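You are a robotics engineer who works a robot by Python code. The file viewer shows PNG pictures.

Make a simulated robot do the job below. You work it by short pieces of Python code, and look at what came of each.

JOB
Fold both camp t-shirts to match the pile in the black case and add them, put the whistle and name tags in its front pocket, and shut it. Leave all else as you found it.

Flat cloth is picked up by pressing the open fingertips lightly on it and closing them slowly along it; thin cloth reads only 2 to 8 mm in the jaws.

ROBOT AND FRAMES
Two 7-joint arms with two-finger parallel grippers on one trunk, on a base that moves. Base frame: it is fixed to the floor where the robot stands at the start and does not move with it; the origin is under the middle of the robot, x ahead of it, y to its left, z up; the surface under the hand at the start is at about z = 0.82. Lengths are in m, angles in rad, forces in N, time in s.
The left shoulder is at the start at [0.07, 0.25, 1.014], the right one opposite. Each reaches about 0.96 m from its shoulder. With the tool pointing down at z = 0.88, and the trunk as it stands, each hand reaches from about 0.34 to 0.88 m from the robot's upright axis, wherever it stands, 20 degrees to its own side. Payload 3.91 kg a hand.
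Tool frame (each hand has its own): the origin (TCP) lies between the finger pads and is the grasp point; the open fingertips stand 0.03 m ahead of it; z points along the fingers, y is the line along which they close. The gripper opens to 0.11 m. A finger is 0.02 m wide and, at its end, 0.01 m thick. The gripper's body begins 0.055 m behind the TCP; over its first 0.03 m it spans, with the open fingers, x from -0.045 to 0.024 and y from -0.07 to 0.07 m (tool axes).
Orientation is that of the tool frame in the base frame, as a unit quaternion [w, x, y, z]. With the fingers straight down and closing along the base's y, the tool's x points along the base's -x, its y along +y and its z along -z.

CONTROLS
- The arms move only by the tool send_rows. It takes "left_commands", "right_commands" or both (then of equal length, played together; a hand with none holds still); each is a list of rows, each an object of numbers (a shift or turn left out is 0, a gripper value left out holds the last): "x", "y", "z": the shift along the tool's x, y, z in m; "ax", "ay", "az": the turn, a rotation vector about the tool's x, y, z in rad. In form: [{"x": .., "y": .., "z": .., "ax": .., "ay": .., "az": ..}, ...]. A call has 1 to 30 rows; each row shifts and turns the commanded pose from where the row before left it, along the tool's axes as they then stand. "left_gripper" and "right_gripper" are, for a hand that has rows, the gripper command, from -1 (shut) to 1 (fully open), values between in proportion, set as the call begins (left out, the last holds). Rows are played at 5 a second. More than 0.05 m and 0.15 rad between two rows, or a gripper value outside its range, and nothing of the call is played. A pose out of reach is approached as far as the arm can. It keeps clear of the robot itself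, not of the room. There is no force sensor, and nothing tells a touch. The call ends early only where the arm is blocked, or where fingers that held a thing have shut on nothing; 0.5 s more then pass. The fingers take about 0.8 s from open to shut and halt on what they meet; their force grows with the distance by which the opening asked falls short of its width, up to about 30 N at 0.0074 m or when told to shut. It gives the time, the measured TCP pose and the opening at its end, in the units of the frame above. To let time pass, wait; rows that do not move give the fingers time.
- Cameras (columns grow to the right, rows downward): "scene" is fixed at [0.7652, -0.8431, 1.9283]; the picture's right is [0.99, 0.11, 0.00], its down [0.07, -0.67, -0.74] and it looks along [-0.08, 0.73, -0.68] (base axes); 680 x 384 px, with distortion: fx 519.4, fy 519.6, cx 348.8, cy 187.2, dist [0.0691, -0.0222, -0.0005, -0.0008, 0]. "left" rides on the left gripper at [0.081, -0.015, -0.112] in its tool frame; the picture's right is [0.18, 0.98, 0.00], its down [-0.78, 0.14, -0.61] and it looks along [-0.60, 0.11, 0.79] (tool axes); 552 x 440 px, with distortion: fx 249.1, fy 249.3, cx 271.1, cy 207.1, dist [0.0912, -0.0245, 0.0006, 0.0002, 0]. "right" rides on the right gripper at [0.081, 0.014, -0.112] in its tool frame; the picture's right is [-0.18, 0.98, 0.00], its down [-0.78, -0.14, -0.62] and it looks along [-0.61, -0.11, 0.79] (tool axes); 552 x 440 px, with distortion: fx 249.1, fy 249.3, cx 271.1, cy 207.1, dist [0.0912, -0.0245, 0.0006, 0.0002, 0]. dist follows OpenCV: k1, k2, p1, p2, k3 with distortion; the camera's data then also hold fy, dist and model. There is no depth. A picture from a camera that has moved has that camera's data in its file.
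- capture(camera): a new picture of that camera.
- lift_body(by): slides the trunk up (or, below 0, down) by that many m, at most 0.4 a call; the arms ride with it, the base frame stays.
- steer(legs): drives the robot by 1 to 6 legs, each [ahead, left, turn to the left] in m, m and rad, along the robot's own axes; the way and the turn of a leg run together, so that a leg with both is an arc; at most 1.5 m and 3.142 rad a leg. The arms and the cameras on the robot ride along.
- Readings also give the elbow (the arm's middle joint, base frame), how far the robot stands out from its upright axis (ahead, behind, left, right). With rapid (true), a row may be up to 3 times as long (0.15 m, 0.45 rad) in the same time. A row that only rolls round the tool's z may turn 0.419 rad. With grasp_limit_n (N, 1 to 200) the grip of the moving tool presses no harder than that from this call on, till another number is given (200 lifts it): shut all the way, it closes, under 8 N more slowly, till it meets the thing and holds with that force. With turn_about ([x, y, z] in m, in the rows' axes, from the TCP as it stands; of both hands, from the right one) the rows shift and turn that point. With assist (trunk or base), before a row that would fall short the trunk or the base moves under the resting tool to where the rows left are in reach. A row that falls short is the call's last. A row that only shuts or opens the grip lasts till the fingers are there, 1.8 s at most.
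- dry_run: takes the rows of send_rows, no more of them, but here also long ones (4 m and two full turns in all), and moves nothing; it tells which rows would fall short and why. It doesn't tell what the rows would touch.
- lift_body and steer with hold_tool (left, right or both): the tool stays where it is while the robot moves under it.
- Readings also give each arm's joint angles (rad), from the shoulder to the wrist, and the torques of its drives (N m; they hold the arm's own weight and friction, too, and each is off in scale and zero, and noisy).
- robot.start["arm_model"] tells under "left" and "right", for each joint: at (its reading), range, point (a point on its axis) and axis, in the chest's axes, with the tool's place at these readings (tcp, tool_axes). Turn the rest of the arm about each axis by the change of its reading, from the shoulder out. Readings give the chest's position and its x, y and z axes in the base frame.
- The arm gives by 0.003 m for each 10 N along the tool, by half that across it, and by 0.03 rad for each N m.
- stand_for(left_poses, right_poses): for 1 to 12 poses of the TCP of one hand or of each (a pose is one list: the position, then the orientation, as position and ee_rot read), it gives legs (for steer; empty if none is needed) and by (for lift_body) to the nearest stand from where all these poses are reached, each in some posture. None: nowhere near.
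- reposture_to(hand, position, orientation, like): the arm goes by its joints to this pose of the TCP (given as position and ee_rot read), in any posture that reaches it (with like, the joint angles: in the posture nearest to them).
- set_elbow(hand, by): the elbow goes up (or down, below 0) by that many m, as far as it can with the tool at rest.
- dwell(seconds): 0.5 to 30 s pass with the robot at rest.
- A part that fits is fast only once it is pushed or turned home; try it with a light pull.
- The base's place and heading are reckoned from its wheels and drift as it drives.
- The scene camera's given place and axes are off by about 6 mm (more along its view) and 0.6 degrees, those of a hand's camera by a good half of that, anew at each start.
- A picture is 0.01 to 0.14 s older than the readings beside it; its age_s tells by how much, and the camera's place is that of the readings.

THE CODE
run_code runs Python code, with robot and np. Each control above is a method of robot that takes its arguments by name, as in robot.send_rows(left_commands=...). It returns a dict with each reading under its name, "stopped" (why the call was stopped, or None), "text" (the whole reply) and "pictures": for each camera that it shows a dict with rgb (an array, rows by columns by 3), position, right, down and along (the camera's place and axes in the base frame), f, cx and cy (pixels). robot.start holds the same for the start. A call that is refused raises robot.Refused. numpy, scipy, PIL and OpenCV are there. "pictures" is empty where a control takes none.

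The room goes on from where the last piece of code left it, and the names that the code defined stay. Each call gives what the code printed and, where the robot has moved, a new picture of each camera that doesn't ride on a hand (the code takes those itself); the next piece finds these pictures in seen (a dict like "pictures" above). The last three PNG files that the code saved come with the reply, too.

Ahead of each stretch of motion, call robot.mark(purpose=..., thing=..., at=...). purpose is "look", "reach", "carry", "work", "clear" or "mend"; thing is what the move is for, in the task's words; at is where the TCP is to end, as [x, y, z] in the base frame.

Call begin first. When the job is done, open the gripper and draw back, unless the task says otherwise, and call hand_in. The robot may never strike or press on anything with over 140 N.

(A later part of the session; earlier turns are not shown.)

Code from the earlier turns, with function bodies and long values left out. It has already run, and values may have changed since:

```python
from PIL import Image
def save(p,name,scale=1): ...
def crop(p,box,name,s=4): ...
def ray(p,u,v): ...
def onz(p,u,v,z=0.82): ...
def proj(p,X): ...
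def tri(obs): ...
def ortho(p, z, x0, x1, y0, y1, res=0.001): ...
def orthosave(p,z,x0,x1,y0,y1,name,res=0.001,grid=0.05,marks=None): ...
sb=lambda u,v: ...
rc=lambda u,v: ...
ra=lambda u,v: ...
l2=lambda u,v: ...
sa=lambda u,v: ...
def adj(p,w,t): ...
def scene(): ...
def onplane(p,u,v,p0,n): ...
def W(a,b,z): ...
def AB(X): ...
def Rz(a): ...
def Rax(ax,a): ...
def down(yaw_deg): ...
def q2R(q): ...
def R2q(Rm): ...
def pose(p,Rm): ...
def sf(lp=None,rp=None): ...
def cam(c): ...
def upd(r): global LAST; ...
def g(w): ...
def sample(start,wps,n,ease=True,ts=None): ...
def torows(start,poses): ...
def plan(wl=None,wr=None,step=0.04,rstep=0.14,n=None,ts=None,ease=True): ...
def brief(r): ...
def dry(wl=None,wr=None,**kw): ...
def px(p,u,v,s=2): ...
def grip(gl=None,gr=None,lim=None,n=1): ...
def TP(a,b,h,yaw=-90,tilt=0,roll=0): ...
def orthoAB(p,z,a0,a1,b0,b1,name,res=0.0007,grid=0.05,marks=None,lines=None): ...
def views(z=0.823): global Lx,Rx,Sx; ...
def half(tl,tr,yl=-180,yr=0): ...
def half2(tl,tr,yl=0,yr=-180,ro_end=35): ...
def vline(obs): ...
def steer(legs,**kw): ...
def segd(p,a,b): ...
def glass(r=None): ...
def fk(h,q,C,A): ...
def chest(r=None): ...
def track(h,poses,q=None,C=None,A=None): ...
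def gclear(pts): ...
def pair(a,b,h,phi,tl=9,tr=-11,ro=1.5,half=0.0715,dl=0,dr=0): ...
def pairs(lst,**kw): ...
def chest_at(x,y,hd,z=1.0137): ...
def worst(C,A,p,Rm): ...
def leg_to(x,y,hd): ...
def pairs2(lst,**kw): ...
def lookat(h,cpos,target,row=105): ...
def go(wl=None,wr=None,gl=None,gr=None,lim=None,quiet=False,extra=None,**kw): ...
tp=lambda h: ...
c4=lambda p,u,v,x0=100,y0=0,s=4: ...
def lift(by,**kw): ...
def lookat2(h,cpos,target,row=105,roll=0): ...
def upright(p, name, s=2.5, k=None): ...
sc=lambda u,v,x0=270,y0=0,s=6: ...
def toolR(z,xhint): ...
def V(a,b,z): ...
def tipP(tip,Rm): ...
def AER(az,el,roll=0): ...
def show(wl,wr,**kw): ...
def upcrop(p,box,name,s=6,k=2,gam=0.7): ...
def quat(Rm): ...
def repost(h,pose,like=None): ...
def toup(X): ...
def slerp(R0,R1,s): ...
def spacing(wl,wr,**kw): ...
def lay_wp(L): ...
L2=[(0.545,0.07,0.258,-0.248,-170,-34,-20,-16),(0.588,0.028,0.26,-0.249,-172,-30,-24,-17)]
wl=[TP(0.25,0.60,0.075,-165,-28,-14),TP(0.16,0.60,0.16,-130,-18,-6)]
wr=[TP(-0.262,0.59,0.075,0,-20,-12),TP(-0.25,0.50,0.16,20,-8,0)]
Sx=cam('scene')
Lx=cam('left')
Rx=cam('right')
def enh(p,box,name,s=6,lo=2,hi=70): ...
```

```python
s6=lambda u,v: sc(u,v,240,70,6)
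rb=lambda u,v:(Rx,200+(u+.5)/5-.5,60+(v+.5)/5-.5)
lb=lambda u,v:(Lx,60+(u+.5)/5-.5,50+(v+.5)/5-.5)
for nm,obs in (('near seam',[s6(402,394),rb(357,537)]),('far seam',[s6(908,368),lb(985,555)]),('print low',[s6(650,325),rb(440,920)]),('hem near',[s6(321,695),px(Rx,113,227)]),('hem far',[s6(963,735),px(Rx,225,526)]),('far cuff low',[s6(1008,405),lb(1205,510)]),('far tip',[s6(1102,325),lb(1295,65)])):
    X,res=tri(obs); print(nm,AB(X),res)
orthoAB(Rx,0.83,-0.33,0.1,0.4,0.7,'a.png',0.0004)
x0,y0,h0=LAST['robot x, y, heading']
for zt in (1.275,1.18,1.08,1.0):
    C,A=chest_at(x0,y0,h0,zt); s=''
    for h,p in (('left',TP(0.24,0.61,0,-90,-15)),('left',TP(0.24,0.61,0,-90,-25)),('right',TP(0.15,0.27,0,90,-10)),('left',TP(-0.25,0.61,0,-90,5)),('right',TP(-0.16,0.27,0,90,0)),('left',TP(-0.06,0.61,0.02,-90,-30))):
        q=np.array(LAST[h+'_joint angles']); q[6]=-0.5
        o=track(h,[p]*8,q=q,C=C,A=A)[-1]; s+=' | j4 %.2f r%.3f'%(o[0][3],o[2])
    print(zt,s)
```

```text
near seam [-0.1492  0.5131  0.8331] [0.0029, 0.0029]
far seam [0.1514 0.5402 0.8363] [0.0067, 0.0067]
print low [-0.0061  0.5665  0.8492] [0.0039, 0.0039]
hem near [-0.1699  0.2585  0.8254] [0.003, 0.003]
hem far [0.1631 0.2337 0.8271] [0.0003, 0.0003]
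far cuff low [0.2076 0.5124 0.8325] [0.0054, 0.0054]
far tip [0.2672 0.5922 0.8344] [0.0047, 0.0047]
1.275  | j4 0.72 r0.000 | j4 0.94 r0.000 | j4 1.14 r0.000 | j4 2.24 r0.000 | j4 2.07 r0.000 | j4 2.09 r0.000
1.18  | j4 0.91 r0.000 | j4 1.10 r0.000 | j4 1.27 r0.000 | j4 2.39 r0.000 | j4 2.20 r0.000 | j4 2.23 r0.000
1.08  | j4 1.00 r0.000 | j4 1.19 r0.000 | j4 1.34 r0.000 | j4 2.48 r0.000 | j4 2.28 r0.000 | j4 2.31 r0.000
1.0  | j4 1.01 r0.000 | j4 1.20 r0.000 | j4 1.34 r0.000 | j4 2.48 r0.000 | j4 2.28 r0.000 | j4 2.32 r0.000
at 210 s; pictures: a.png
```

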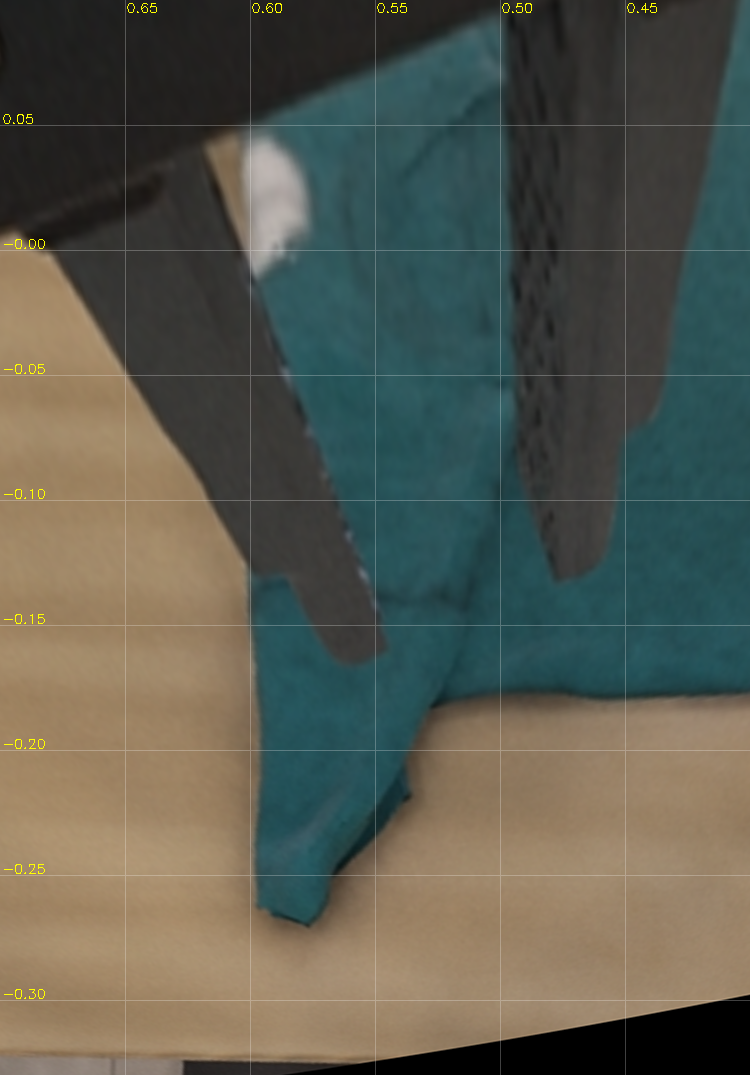

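```python
wl=[TP(0.02,0.55,0.13,-160,-8,0),TP(-0.078,0.503,0.05,-190,0,0)]
wr=[TP(-0.20,0.38,0.15,55,-3,0),TP(-0.17,0.28,0.12,90,0,0)]
dry(wl,wr)
robot.mark(purpose='reach',thing='teal camp t-shirt (folded-back collar)',at=TP(-0.078,0.503,0.008,-190)[0].tolist())
r=go(wl,wr,gl=0.045,gr=0.036,n=11)
Sx=cam('scene'); Lx=cam('left'); Rx=cam('right'); save(Lx,'a.png',2); enh(Lx,(120,0,440,250),'b.png',4); orthoAB(Lx,0.832,-0.2,0.1,0.38,0.66,'c.png',0.0003)
```

```text
11 rows: every row is in reach
t 213.5 stopped None
  left ab [-0.0777  0.5041  0.8995] err [ 0.0002  0.0012 -0.0005] rot 0.002 w 0.0446 j [1.679, 0.323, -2.21, 1.824, 1.513, -0.96, -1.817] elb [0.476, 0.9019, 1.304]
  right ab [-0.1703  0.2802  0.9706] err [-0.0004  0.0002  0.0006] rot 0.006 w 0.0356 j [1.611, 0.759, -1.974, 2.251, 1.349, -1.267, -0.058] elb [0.454, 0.0241, 1.2789]
at 213 s; pictures: scene, a.png, b.png, c.png
```

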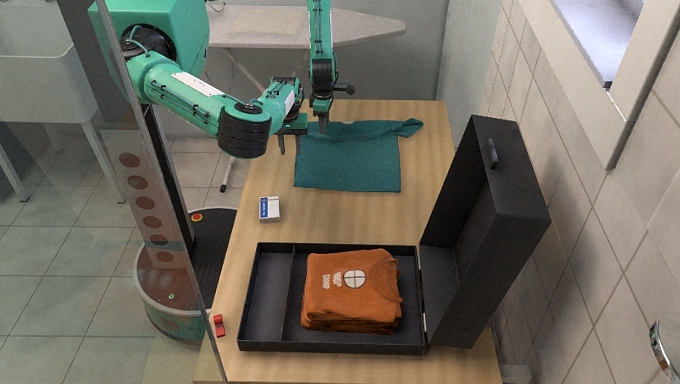

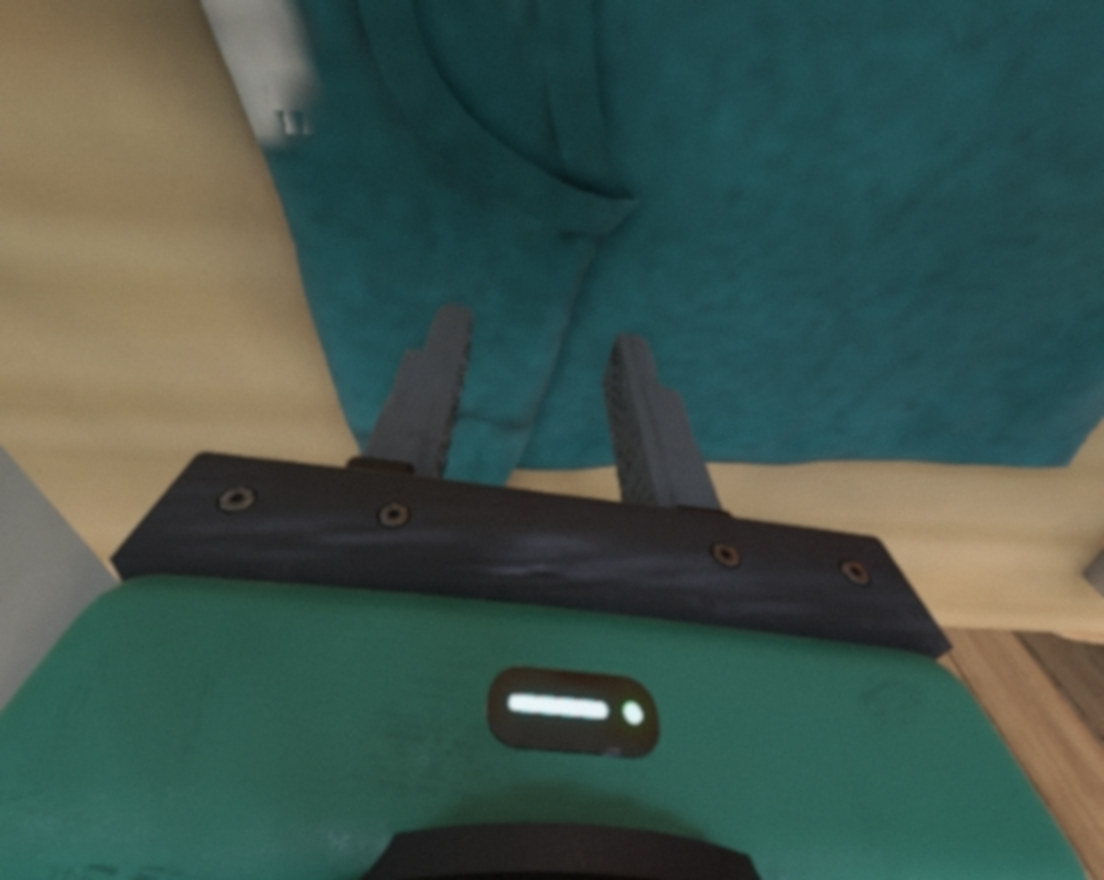

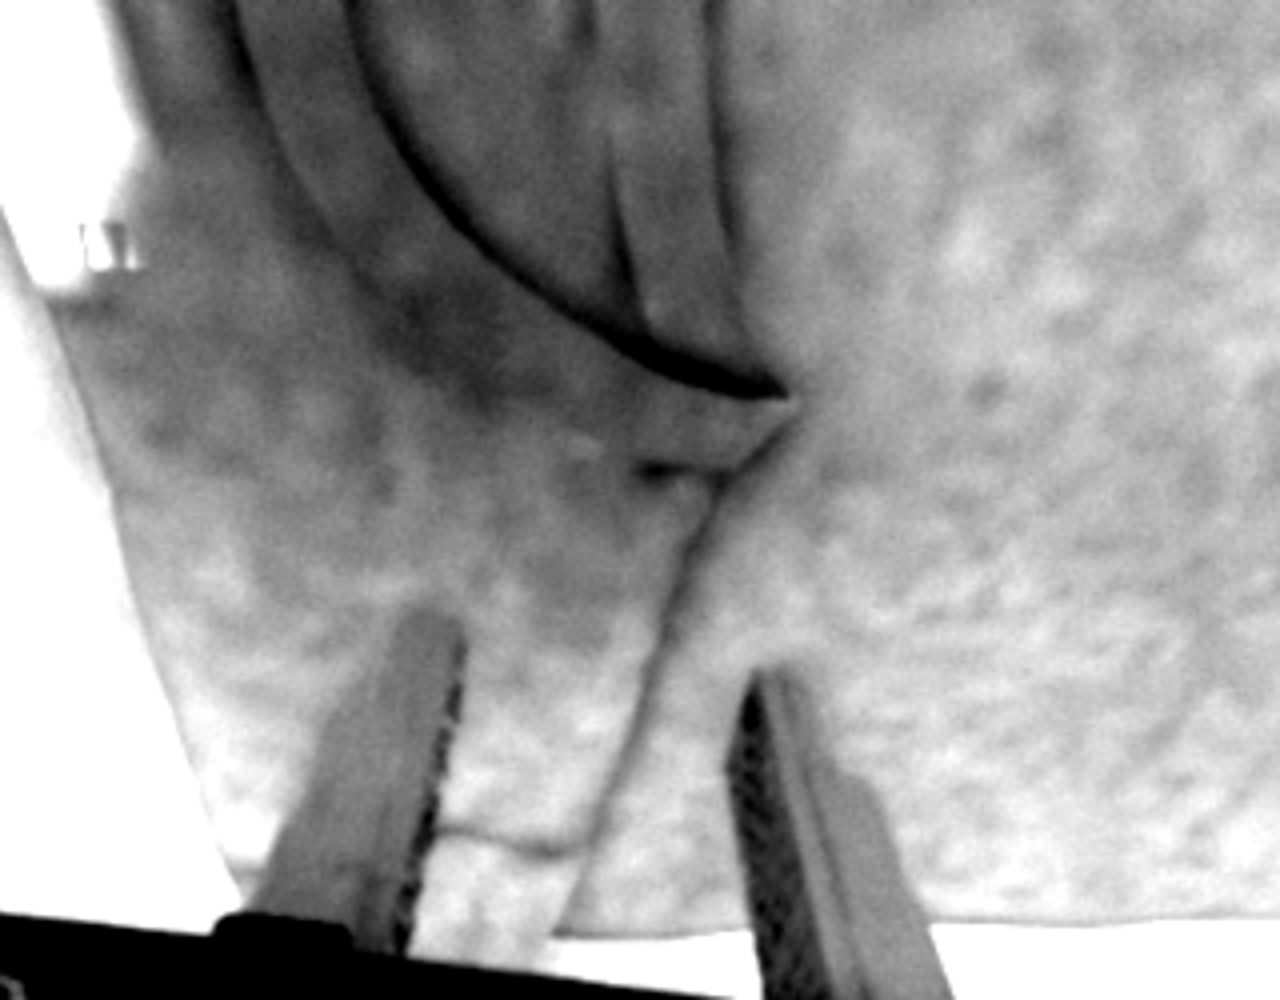

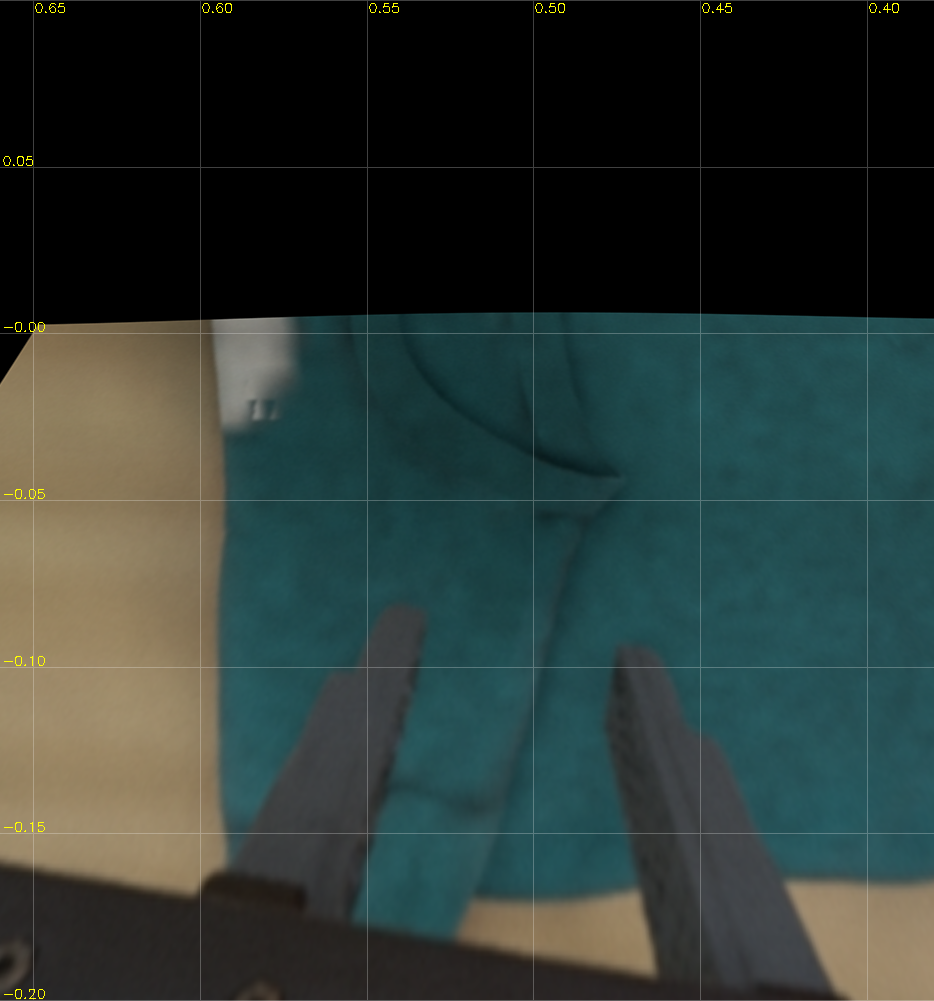

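```python
r=go([TP(-0.067,0.502,0.0075,-192,0,0)],None,n=4)
grip(0,None,lim=7)
robot.mark(purpose='work',thing='teal camp t-shirt (turn the collar part up flat)',at=TP(-0.067,0.735,0.03,-170,0,-25)[0].tolist())
r=go([TP(-0.067,0.512,0.05,-190,0,0)],None,gl=0,lim=25,n=4)
Sx=cam('scene'); Lx=cam('left'); Rx=cam('right'); save(Lx,'a.png',2); save(Rx,'b.png',2); crop(Sx,(240,70,460,220),'c.png',6)
```

```text
t 214.7 stopped None
  left ab [-0.0668  0.5035  0.8578] err [0.0001 0.0015 0.0003] rot 0.005 w 0.0446 j [1.566, 0.321, -2.183, 1.733, 1.442, -0.963, -1.883] elb [0.477, 0.901, 1.2621]
  right ab [-0.1705  0.28    0.9709] err [-0.0005  0.      0.0009] rot 0.005 w 0.0356 j [1.607, 0.761, -1.972, 2.251, 1.344, -1.267, -0.058] elb [0.454, 0.0241, 1.2789]
t 217.6 stopped None
  left ab [-0.0671  0.503   0.8574] err [-0.0002  0.001  -0.0001] rot 0.002 w 0.0023 j [1.564, 0.318, -2.182, 1.73, 1.447, -0.969, -1.888] elb [0.4779, 0.8999, 1.2609]
  right ab [-0.1705  0.28    0.9706] err [-0.0005  0.      0.0006] rot 0.006 w 0.0356 j [1.607, 0.759, -1.972, 2.251, 1.346, -1.269, -0.058] elb [0.454, 0.0241, 1.2789]
t 218.8 stopped None
  left ab [-0.0676  0.5126  0.9002] err [-0.0006  0.0005  0.0002] rot 0.003 w 0.0023 j [1.632, 0.37, -2.147, 1.803, 1.489, -1.021, -1.868] elb [0.47, 0.9191, 1.2878]
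  right ab [-0.1704  0.2801  0.9706] err [-0.0005  0.0001  0.0006] rot 0.006 w 0.0356 j [1.607, 0.759, -1.972, 2.251, 1.346, -1.269, -0.058] elb [0.454, 0.0241, 1.2789]
at 219 s; pictures: scene, a.png, b.png, c.png
```

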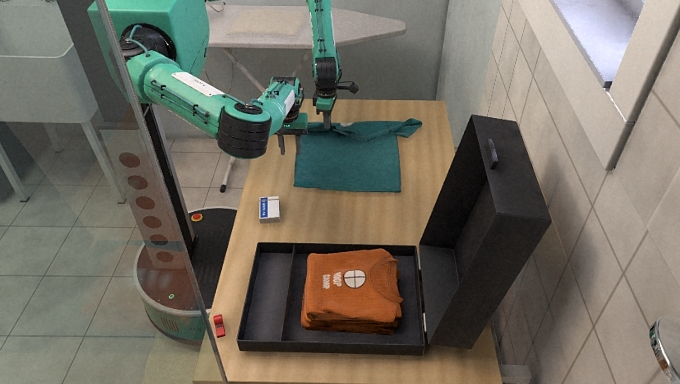

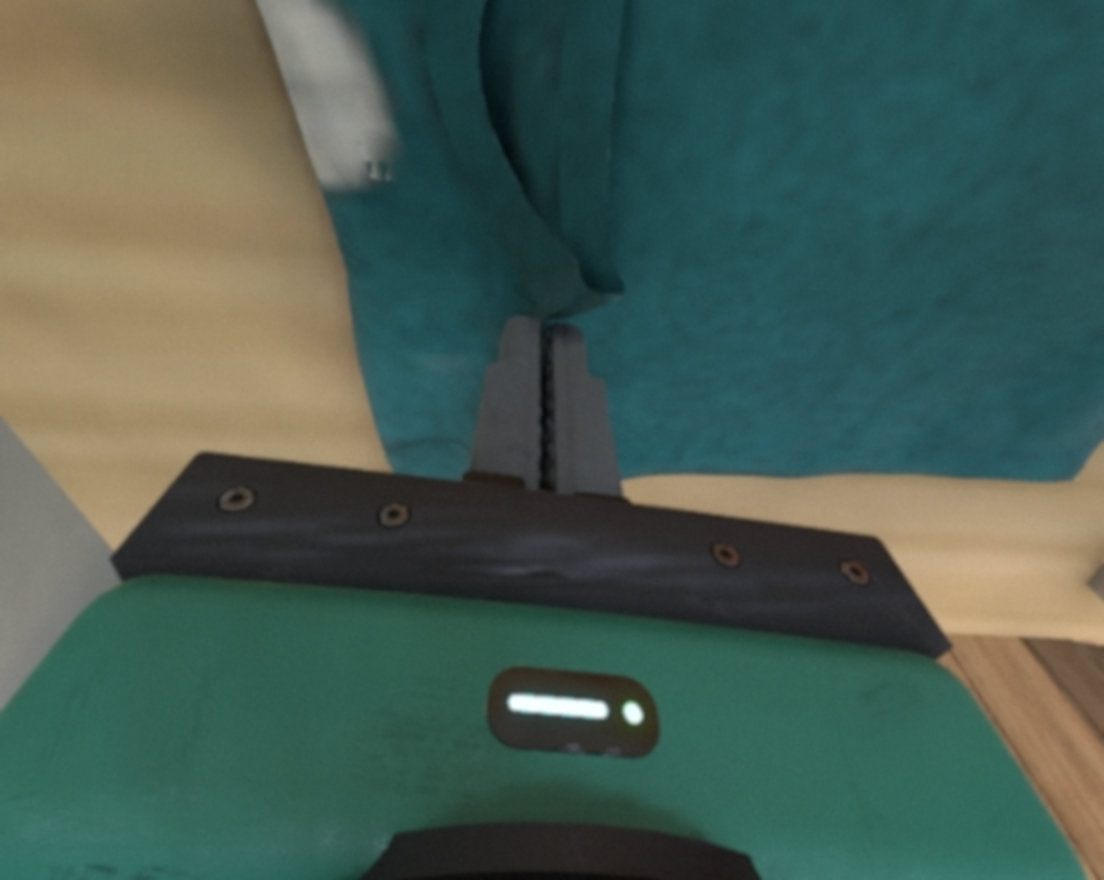

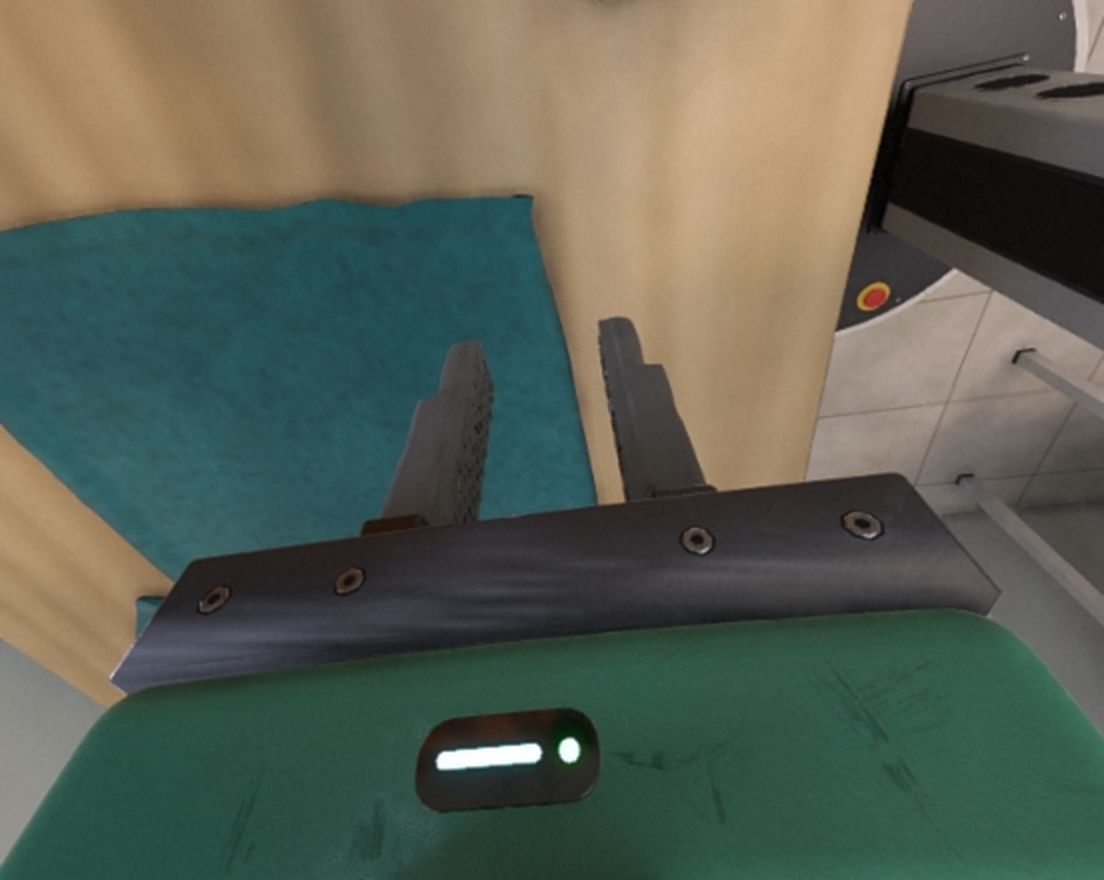

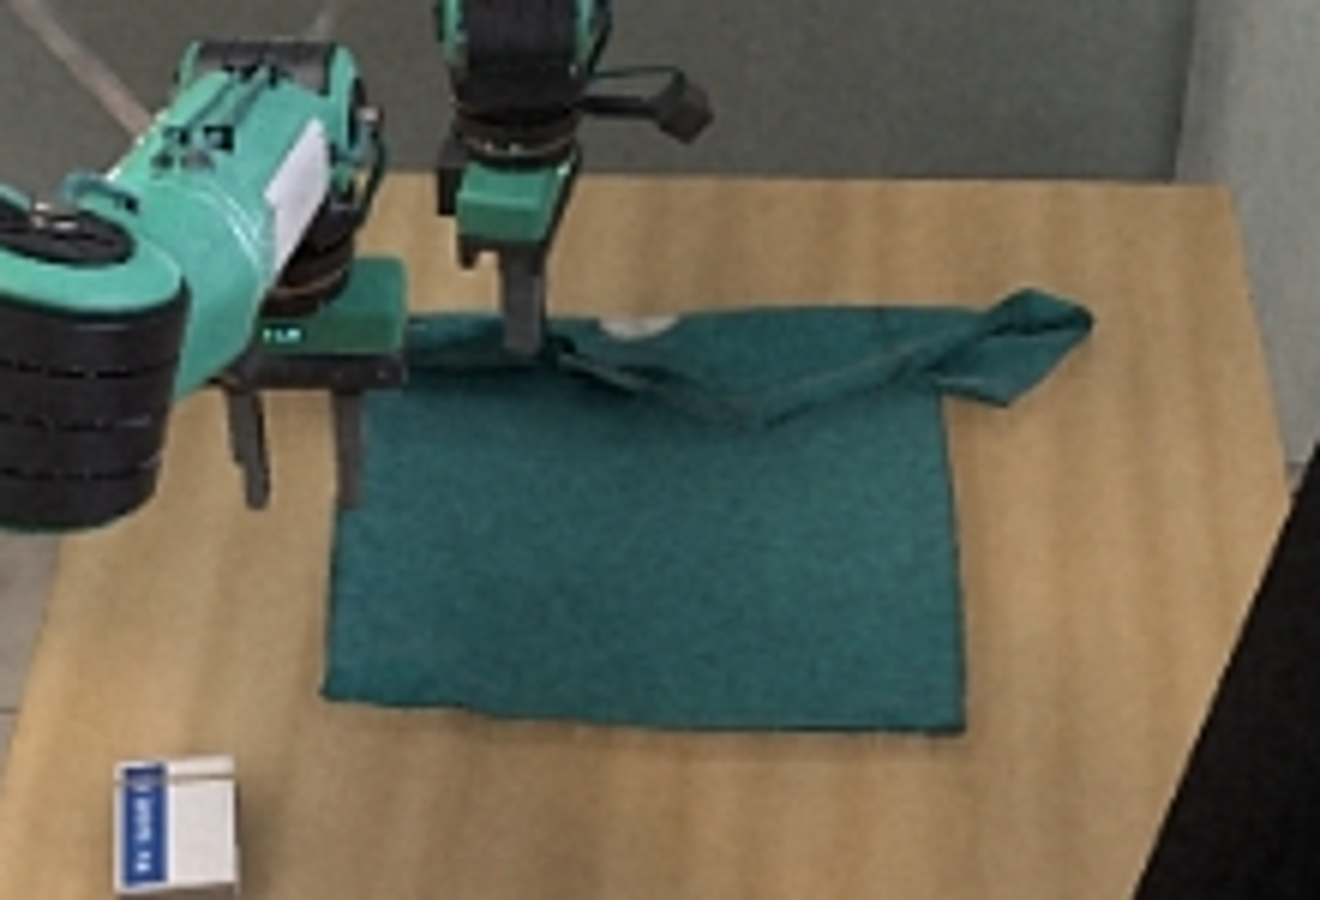

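```python
wl=[TP(-0.067,0.545,0.10,-186,0,-3),TP(-0.067,0.60,0.125,-182,0,-10),TP(-0.067,0.675,0.095,-177,0,-20),TP(-0.067,0.722,0.028,-174,0,-30)]
r=go(wl,None,n=12)
Sx=cam('scene'); Lx=cam('left'); save(Lx,'a.png',2); crop(Sx,(240,70,460,220),'c.png',6)
```

```text
t 221.8 stopped None
  left ab [-0.067   0.7388  0.8735] err [-0.0002  0.0018 -0.0005] rot 0.006 w 0.0023 j [1.438, 1.082, -2.044, 1.78, 1.93, -0.702, -2.632] elb [0.2781, 1.1222, 1.2401]
  right ab [-0.1707  0.2813  0.971 ] err [-0.0008  0.0012  0.001 ] rot 0.006 w 0.0356 j [1.606, 0.759, -1.972, 2.25, 1.344, -1.267, -0.059] elb [0.4549, 0.0238, 1.279]
at 222 s; pictures: scene, a.png, c.png
```

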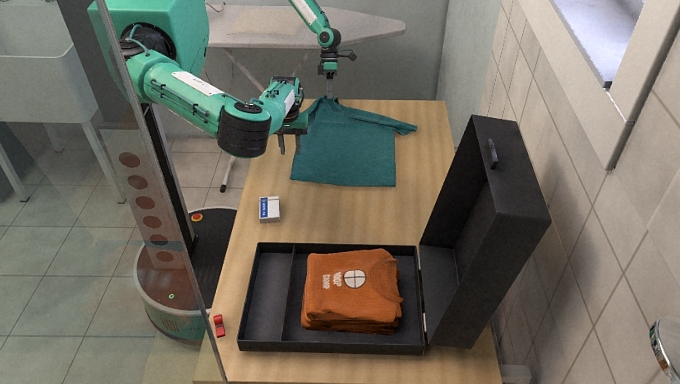

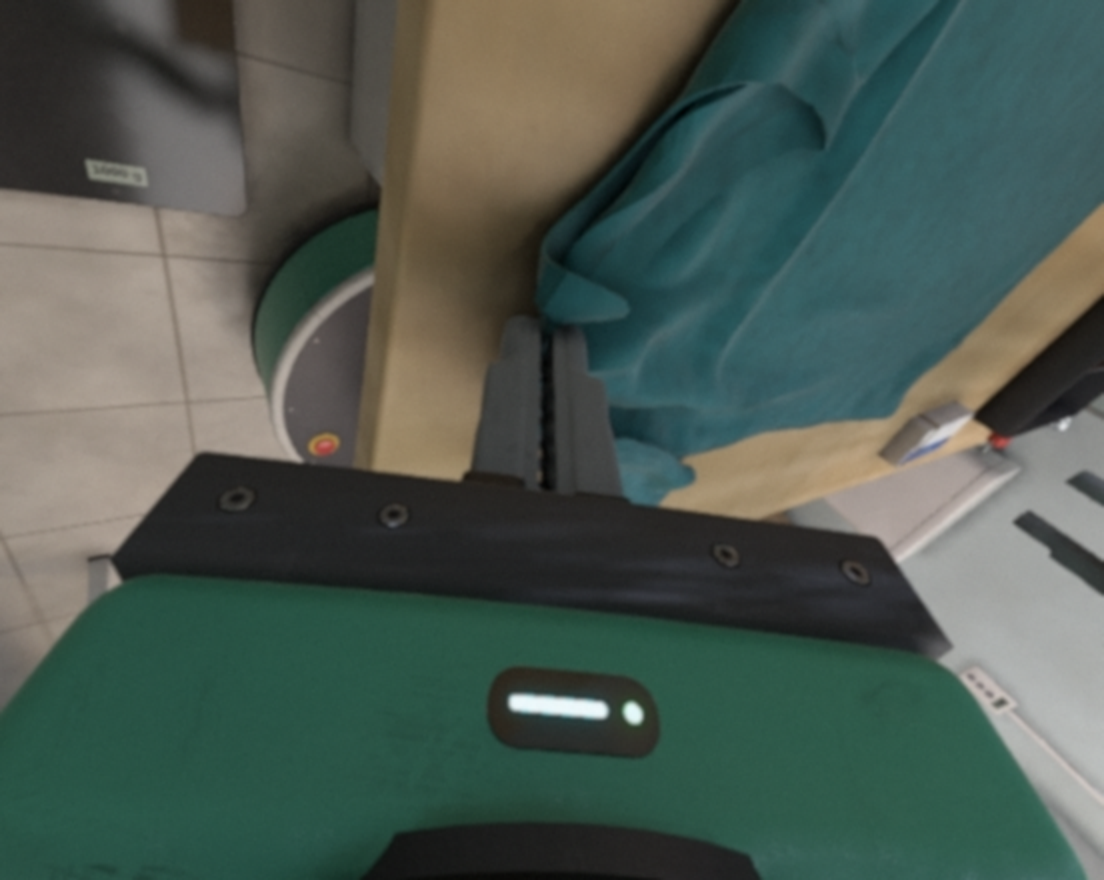

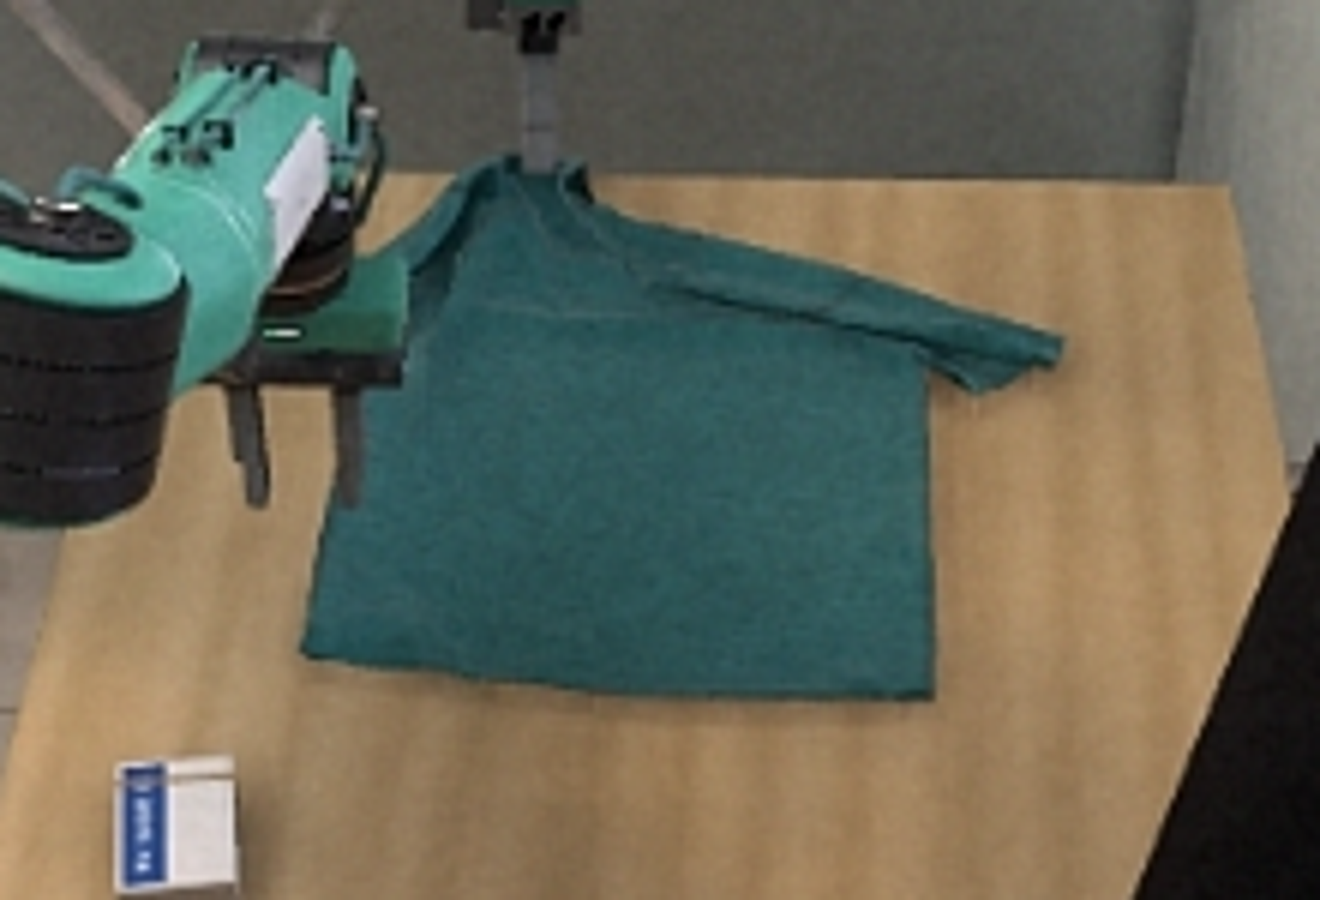

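```python
grip(0.025,None)
robot.mark(purpose='reach',thing='teal camp t-shirt (far shoulder, still folded back)',at=TP(0.07,0.6,0.008,-180)[0].tolist())
wl=[TP(-0.067,0.755,0.05,-172,0,-28),TP(-0.01,0.72,0.11,-172,-3,-14),TP(0.065,0.61,0.075,-180,-5,0)]
r=go(wl,None,gl=0.04,n=9)
Sx=cam('scene'); Lx=cam('left'); save(Lx,'a.png',2); crop(Sx,(240,70,460,220),'c.png',6); orthoAB(Lx,0.832,-0.3,0.2,0.45,0.80,'b.png',0.0004)
```

```text
t 222.4 stopped None
  left ab [-0.0667  0.739   0.8733] err [ 0.0001  0.002  -0.0007] rot 0.004 w 0.0254 j [1.436, 1.08, -2.04, 1.777, 1.934, -0.705, -2.641] elb [0.2782, 1.1211, 1.2401]
  right ab [-0.1706  0.2815  0.9709] err [-0.0008  0.0014  0.0009] rot 0.005 w 0.0356 j [1.606, 0.759, -1.972, 2.25, 1.344, -1.267, -0.059] elb [0.455, 0.0251, 1.279]
t 224.9 stopped None
  left ab [0.0626 0.6106 0.9242] err [ 0.0002  0.0006 -0.0007] rot 0.003 w 0.0403 j [1.655, 0.508, -2.124, 1.545, 1.576, -1.012, -2.093] elb [0.445, 0.9681, 1.295]
  right ab [-0.1702  0.2802  0.9704] err [-0.0003  0.0002  0.0004] rot 0.005 w 0.0356 j [1.607, 0.759, -1.972, 2.253, 1.344, -1.269, -0.056] elb [0.454, 0.024, 1.2789]
at 225 s; pictures: scene, a.png, c.png, b.png
```

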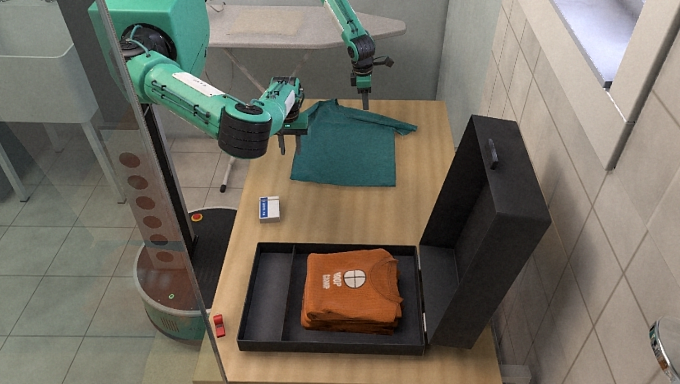

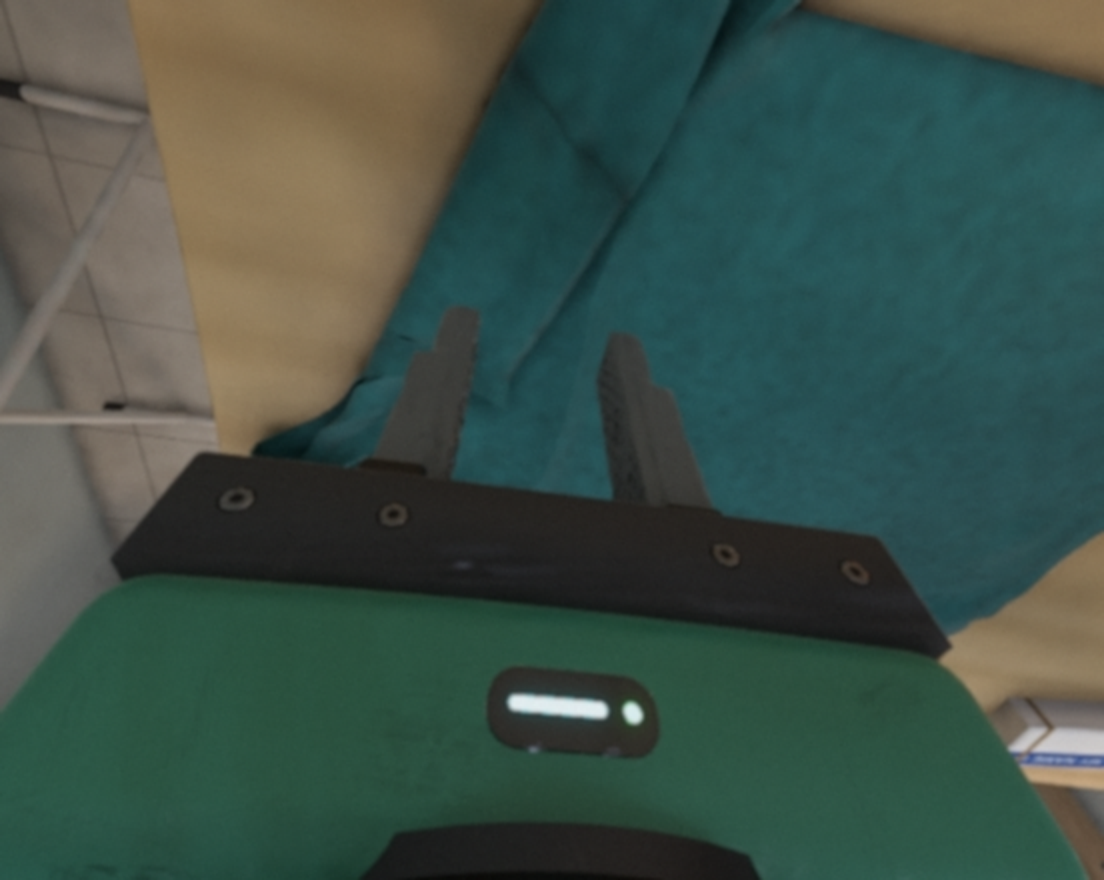

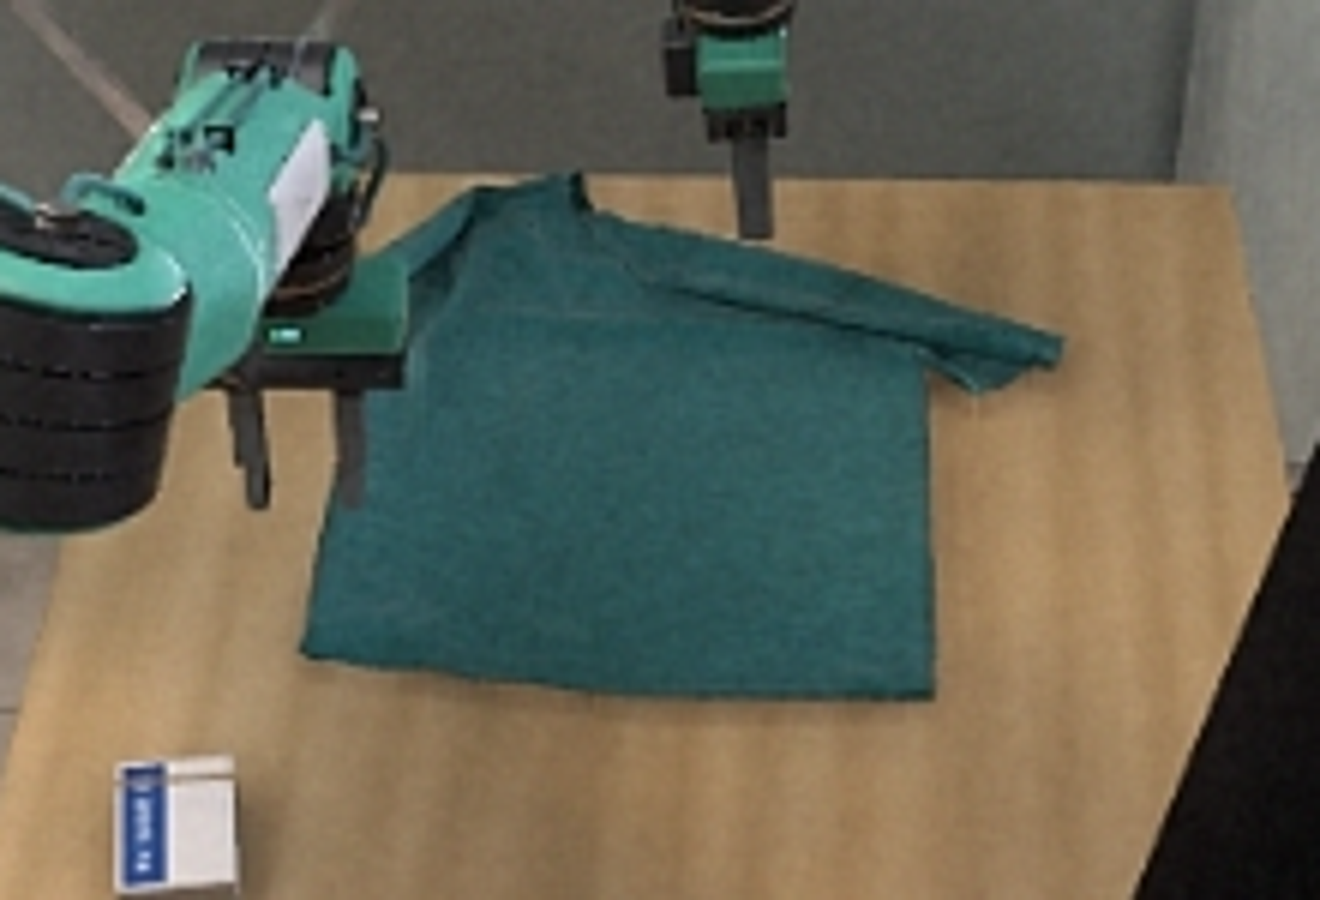

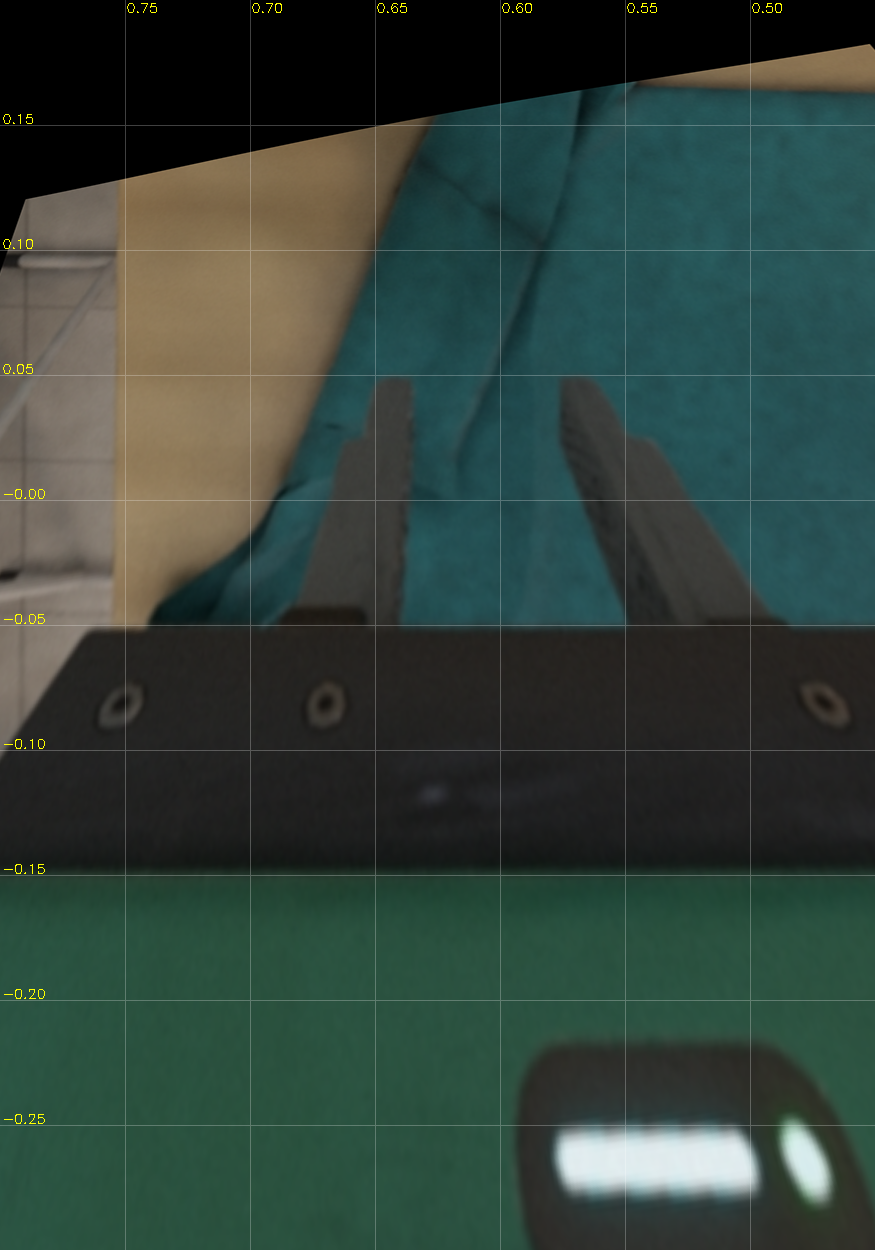

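```python
r=go([TP(0.08,0.603,0.035,-192,-3,0),TP(0.083,0.603,0.0075,-196,-3,0)],None,n=5,quiet=True)
grip(0,None,lim=7)
robot.mark(purpose='work',thing='teal camp t-shirt (turn the far shoulder up flat)',at=TP(0.118,0.715,0.022,-184,-5,-28)[0].tolist())
wl=[TP(0.087,0.615,0.042,-195,-3,0),TP(0.098,0.652,0.066,-191,-4,-9),TP(0.11,0.692,0.052,-187,-5,-20),TP(0.118,0.717,0.022,-184,-5,-28)]
r=go(wl,None,gl=0,lim=25,n=11)
Sx=cam('scene'); Lx=cam('left'); save(Lx,'a.png',2); crop(Sx,(240,70,460,220),'c.png',6)
```

```text
t 229.4 stopped None
  left ab [0.0821 0.6037 0.8573] err [ 0.0006  0.0008 -0.0002] rot 0.004 w 0.003 j [1.522, 0.422, -2.119, 1.347, 1.604, -0.974, -2.471] elb [0.4609, 0.938, 1.2461]
  right ab [-0.1704  0.2803  0.9705] err [-0.0005  0.0003  0.0005] rot 0.006 w 0.0356 j [1.607, 0.759, -1.972, 2.251, 1.346, -1.269, -0.058] elb [0.454, 0.024, 1.2783]
t 232.2 stopped None
  left ab [0.1155 0.733  0.8677] err [-0.0001  0.002  -0.0007] rot 0.007 w 0.0026 j [1.321, 0.756, -1.805, 1.187, 2.058, -0.871, -3.007] elb [0.376, 1.0441, 1.1969]
  right ab [-0.1708  0.2809  0.9708] err [-0.0009  0.0008  0.0008] rot 0.006 w 0.0356 j [1.606, 0.759, -1.972, 2.251, 1.344, -1.267, -0.058] elb [0.4539, 0.024, 1.2792]
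at 232 s; pictures: scene, a.png, c.png
```

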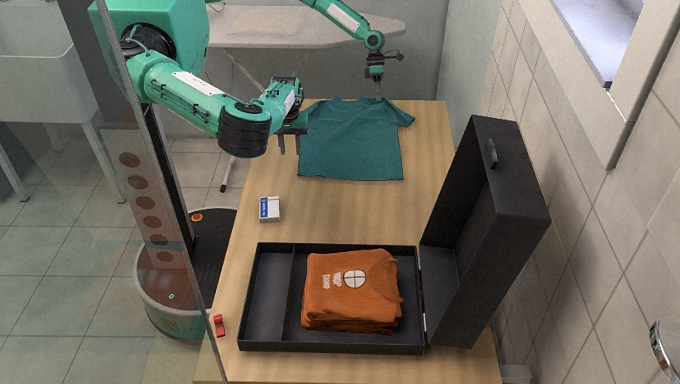

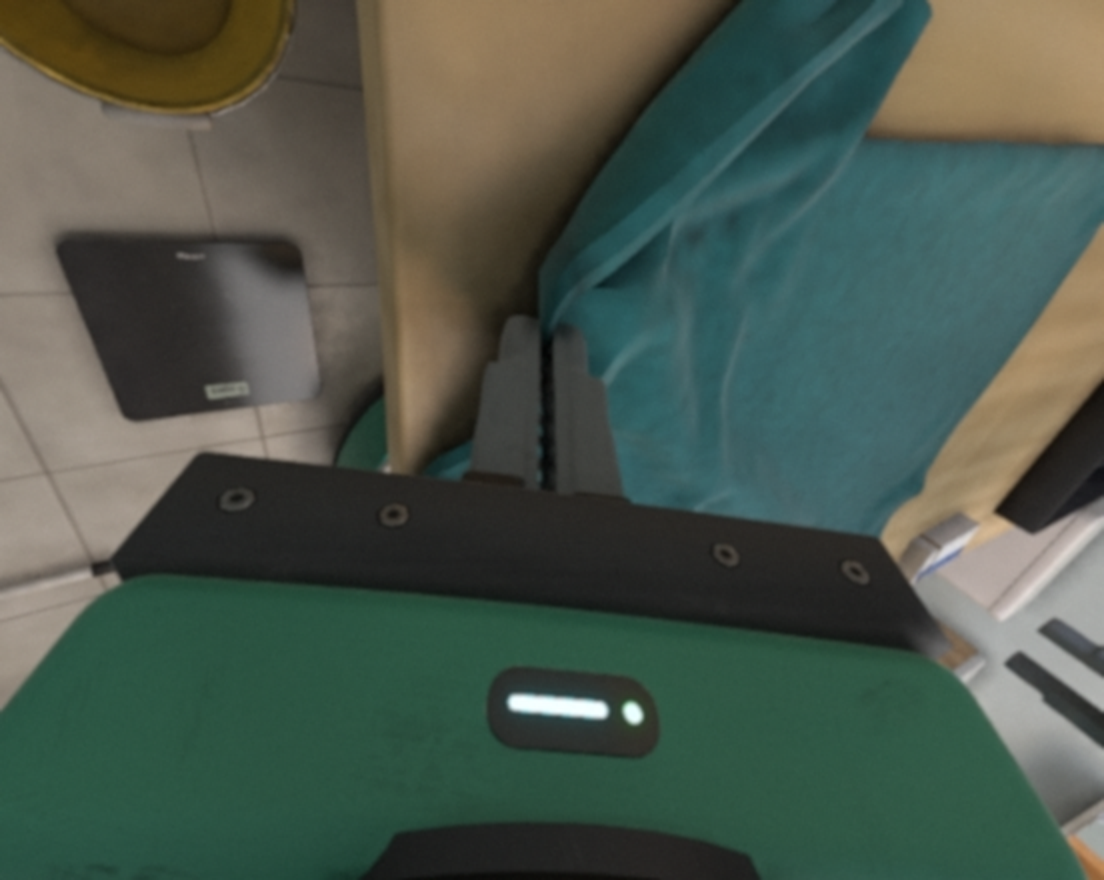

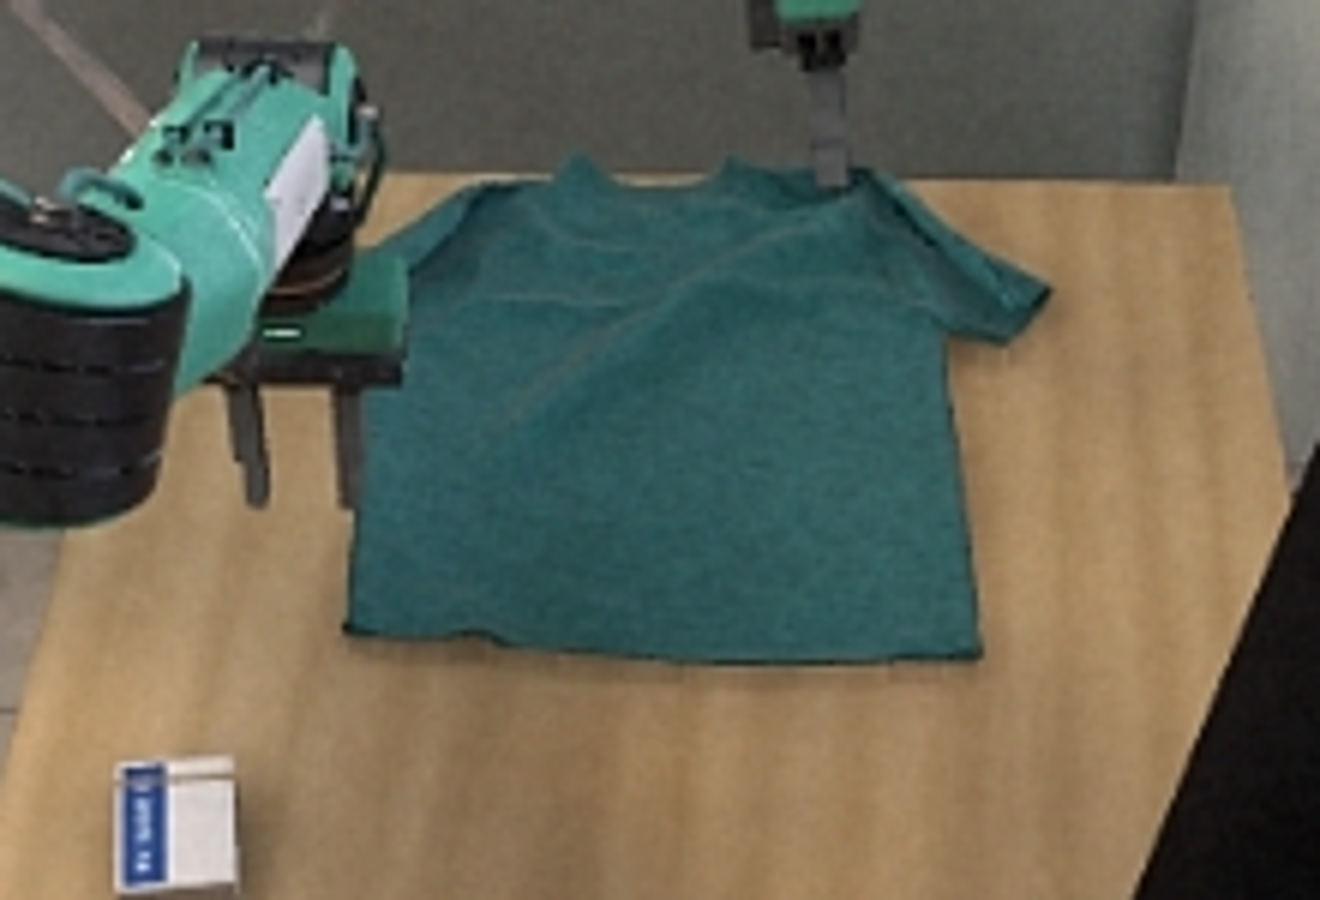

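```python
grip(0.025,None)
robot.mark(purpose='reach',thing='teal camp t-shirt (hem)',at=TP(0.10,0.32,0.0,-170)[0].tolist())
wl=[TP(0.122,0.745,0.045,-178,-5,-26),TP(0.12,0.70,0.11,-172,-6,-14),TP(0.11,0.50,0.11,-172,-10,-4),TP(0.105,0.325,0.05,-180,-12,0)]
wr=[TP(-0.15,0.325,0.055,90,0,0)]
dry(wl,wr)
r=go(wl,wr,gl=0.034,n=14)
Sx=cam('scene'); Lx=cam('left'); Rx=cam('right'); orthoAB(Sx,0.824,-0.33,0.33,0.18,0.80,'c.png'); orthoAB(Lx,0.824,-0.1,0.25,0.2,0.55,'a.png',0.0004); orthoAB(Rx,0.824,-0.3,0.05,0.2,0.55,'b.png',0.0004)
```

```text
t 232.8 stopped None
  left ab [0.1157 0.7328 0.8683] err [ 0.0002  0.0018 -0.0001] rot 0.005 w 0.0254 j [1.323, 0.756, -1.803, 1.187, 2.058, -0.873, -3.005] elb [0.3772, 1.0439, 1.1972]
  right ab [-0.1706  0.2809  0.9708] err [-0.0007  0.0009  0.0008] rot 0.005 w 0.0356 j [1.606, 0.759, -1.972, 2.251, 1.344, -1.267, -0.058] elb [0.4539, 0.024, 1.2792]
18 rows: every row is in reach
t 237.0 stopped None
  left ab [0.0981 0.3262 0.8987] err [-0.0008  0.0012 -0.0006] rot 0.002 w 0.0347 j [1.496, -0.141, -2.049, 0.97, 1.564, -1.054, -1.948] elb [0.4972, 0.7168, 1.2369]
  right ab [-0.1496  0.3256  0.9063] err [0.0003 0.0007 0.0013] rot 0.004 w 0.0356 j [1.478, 0.597, -1.988, 2.087, 1.253, -1.211, -0.014] elb [0.4869, 0.0789, 1.2348]
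at 237 s; pictures: scene, c.png, a.png, b.png
```

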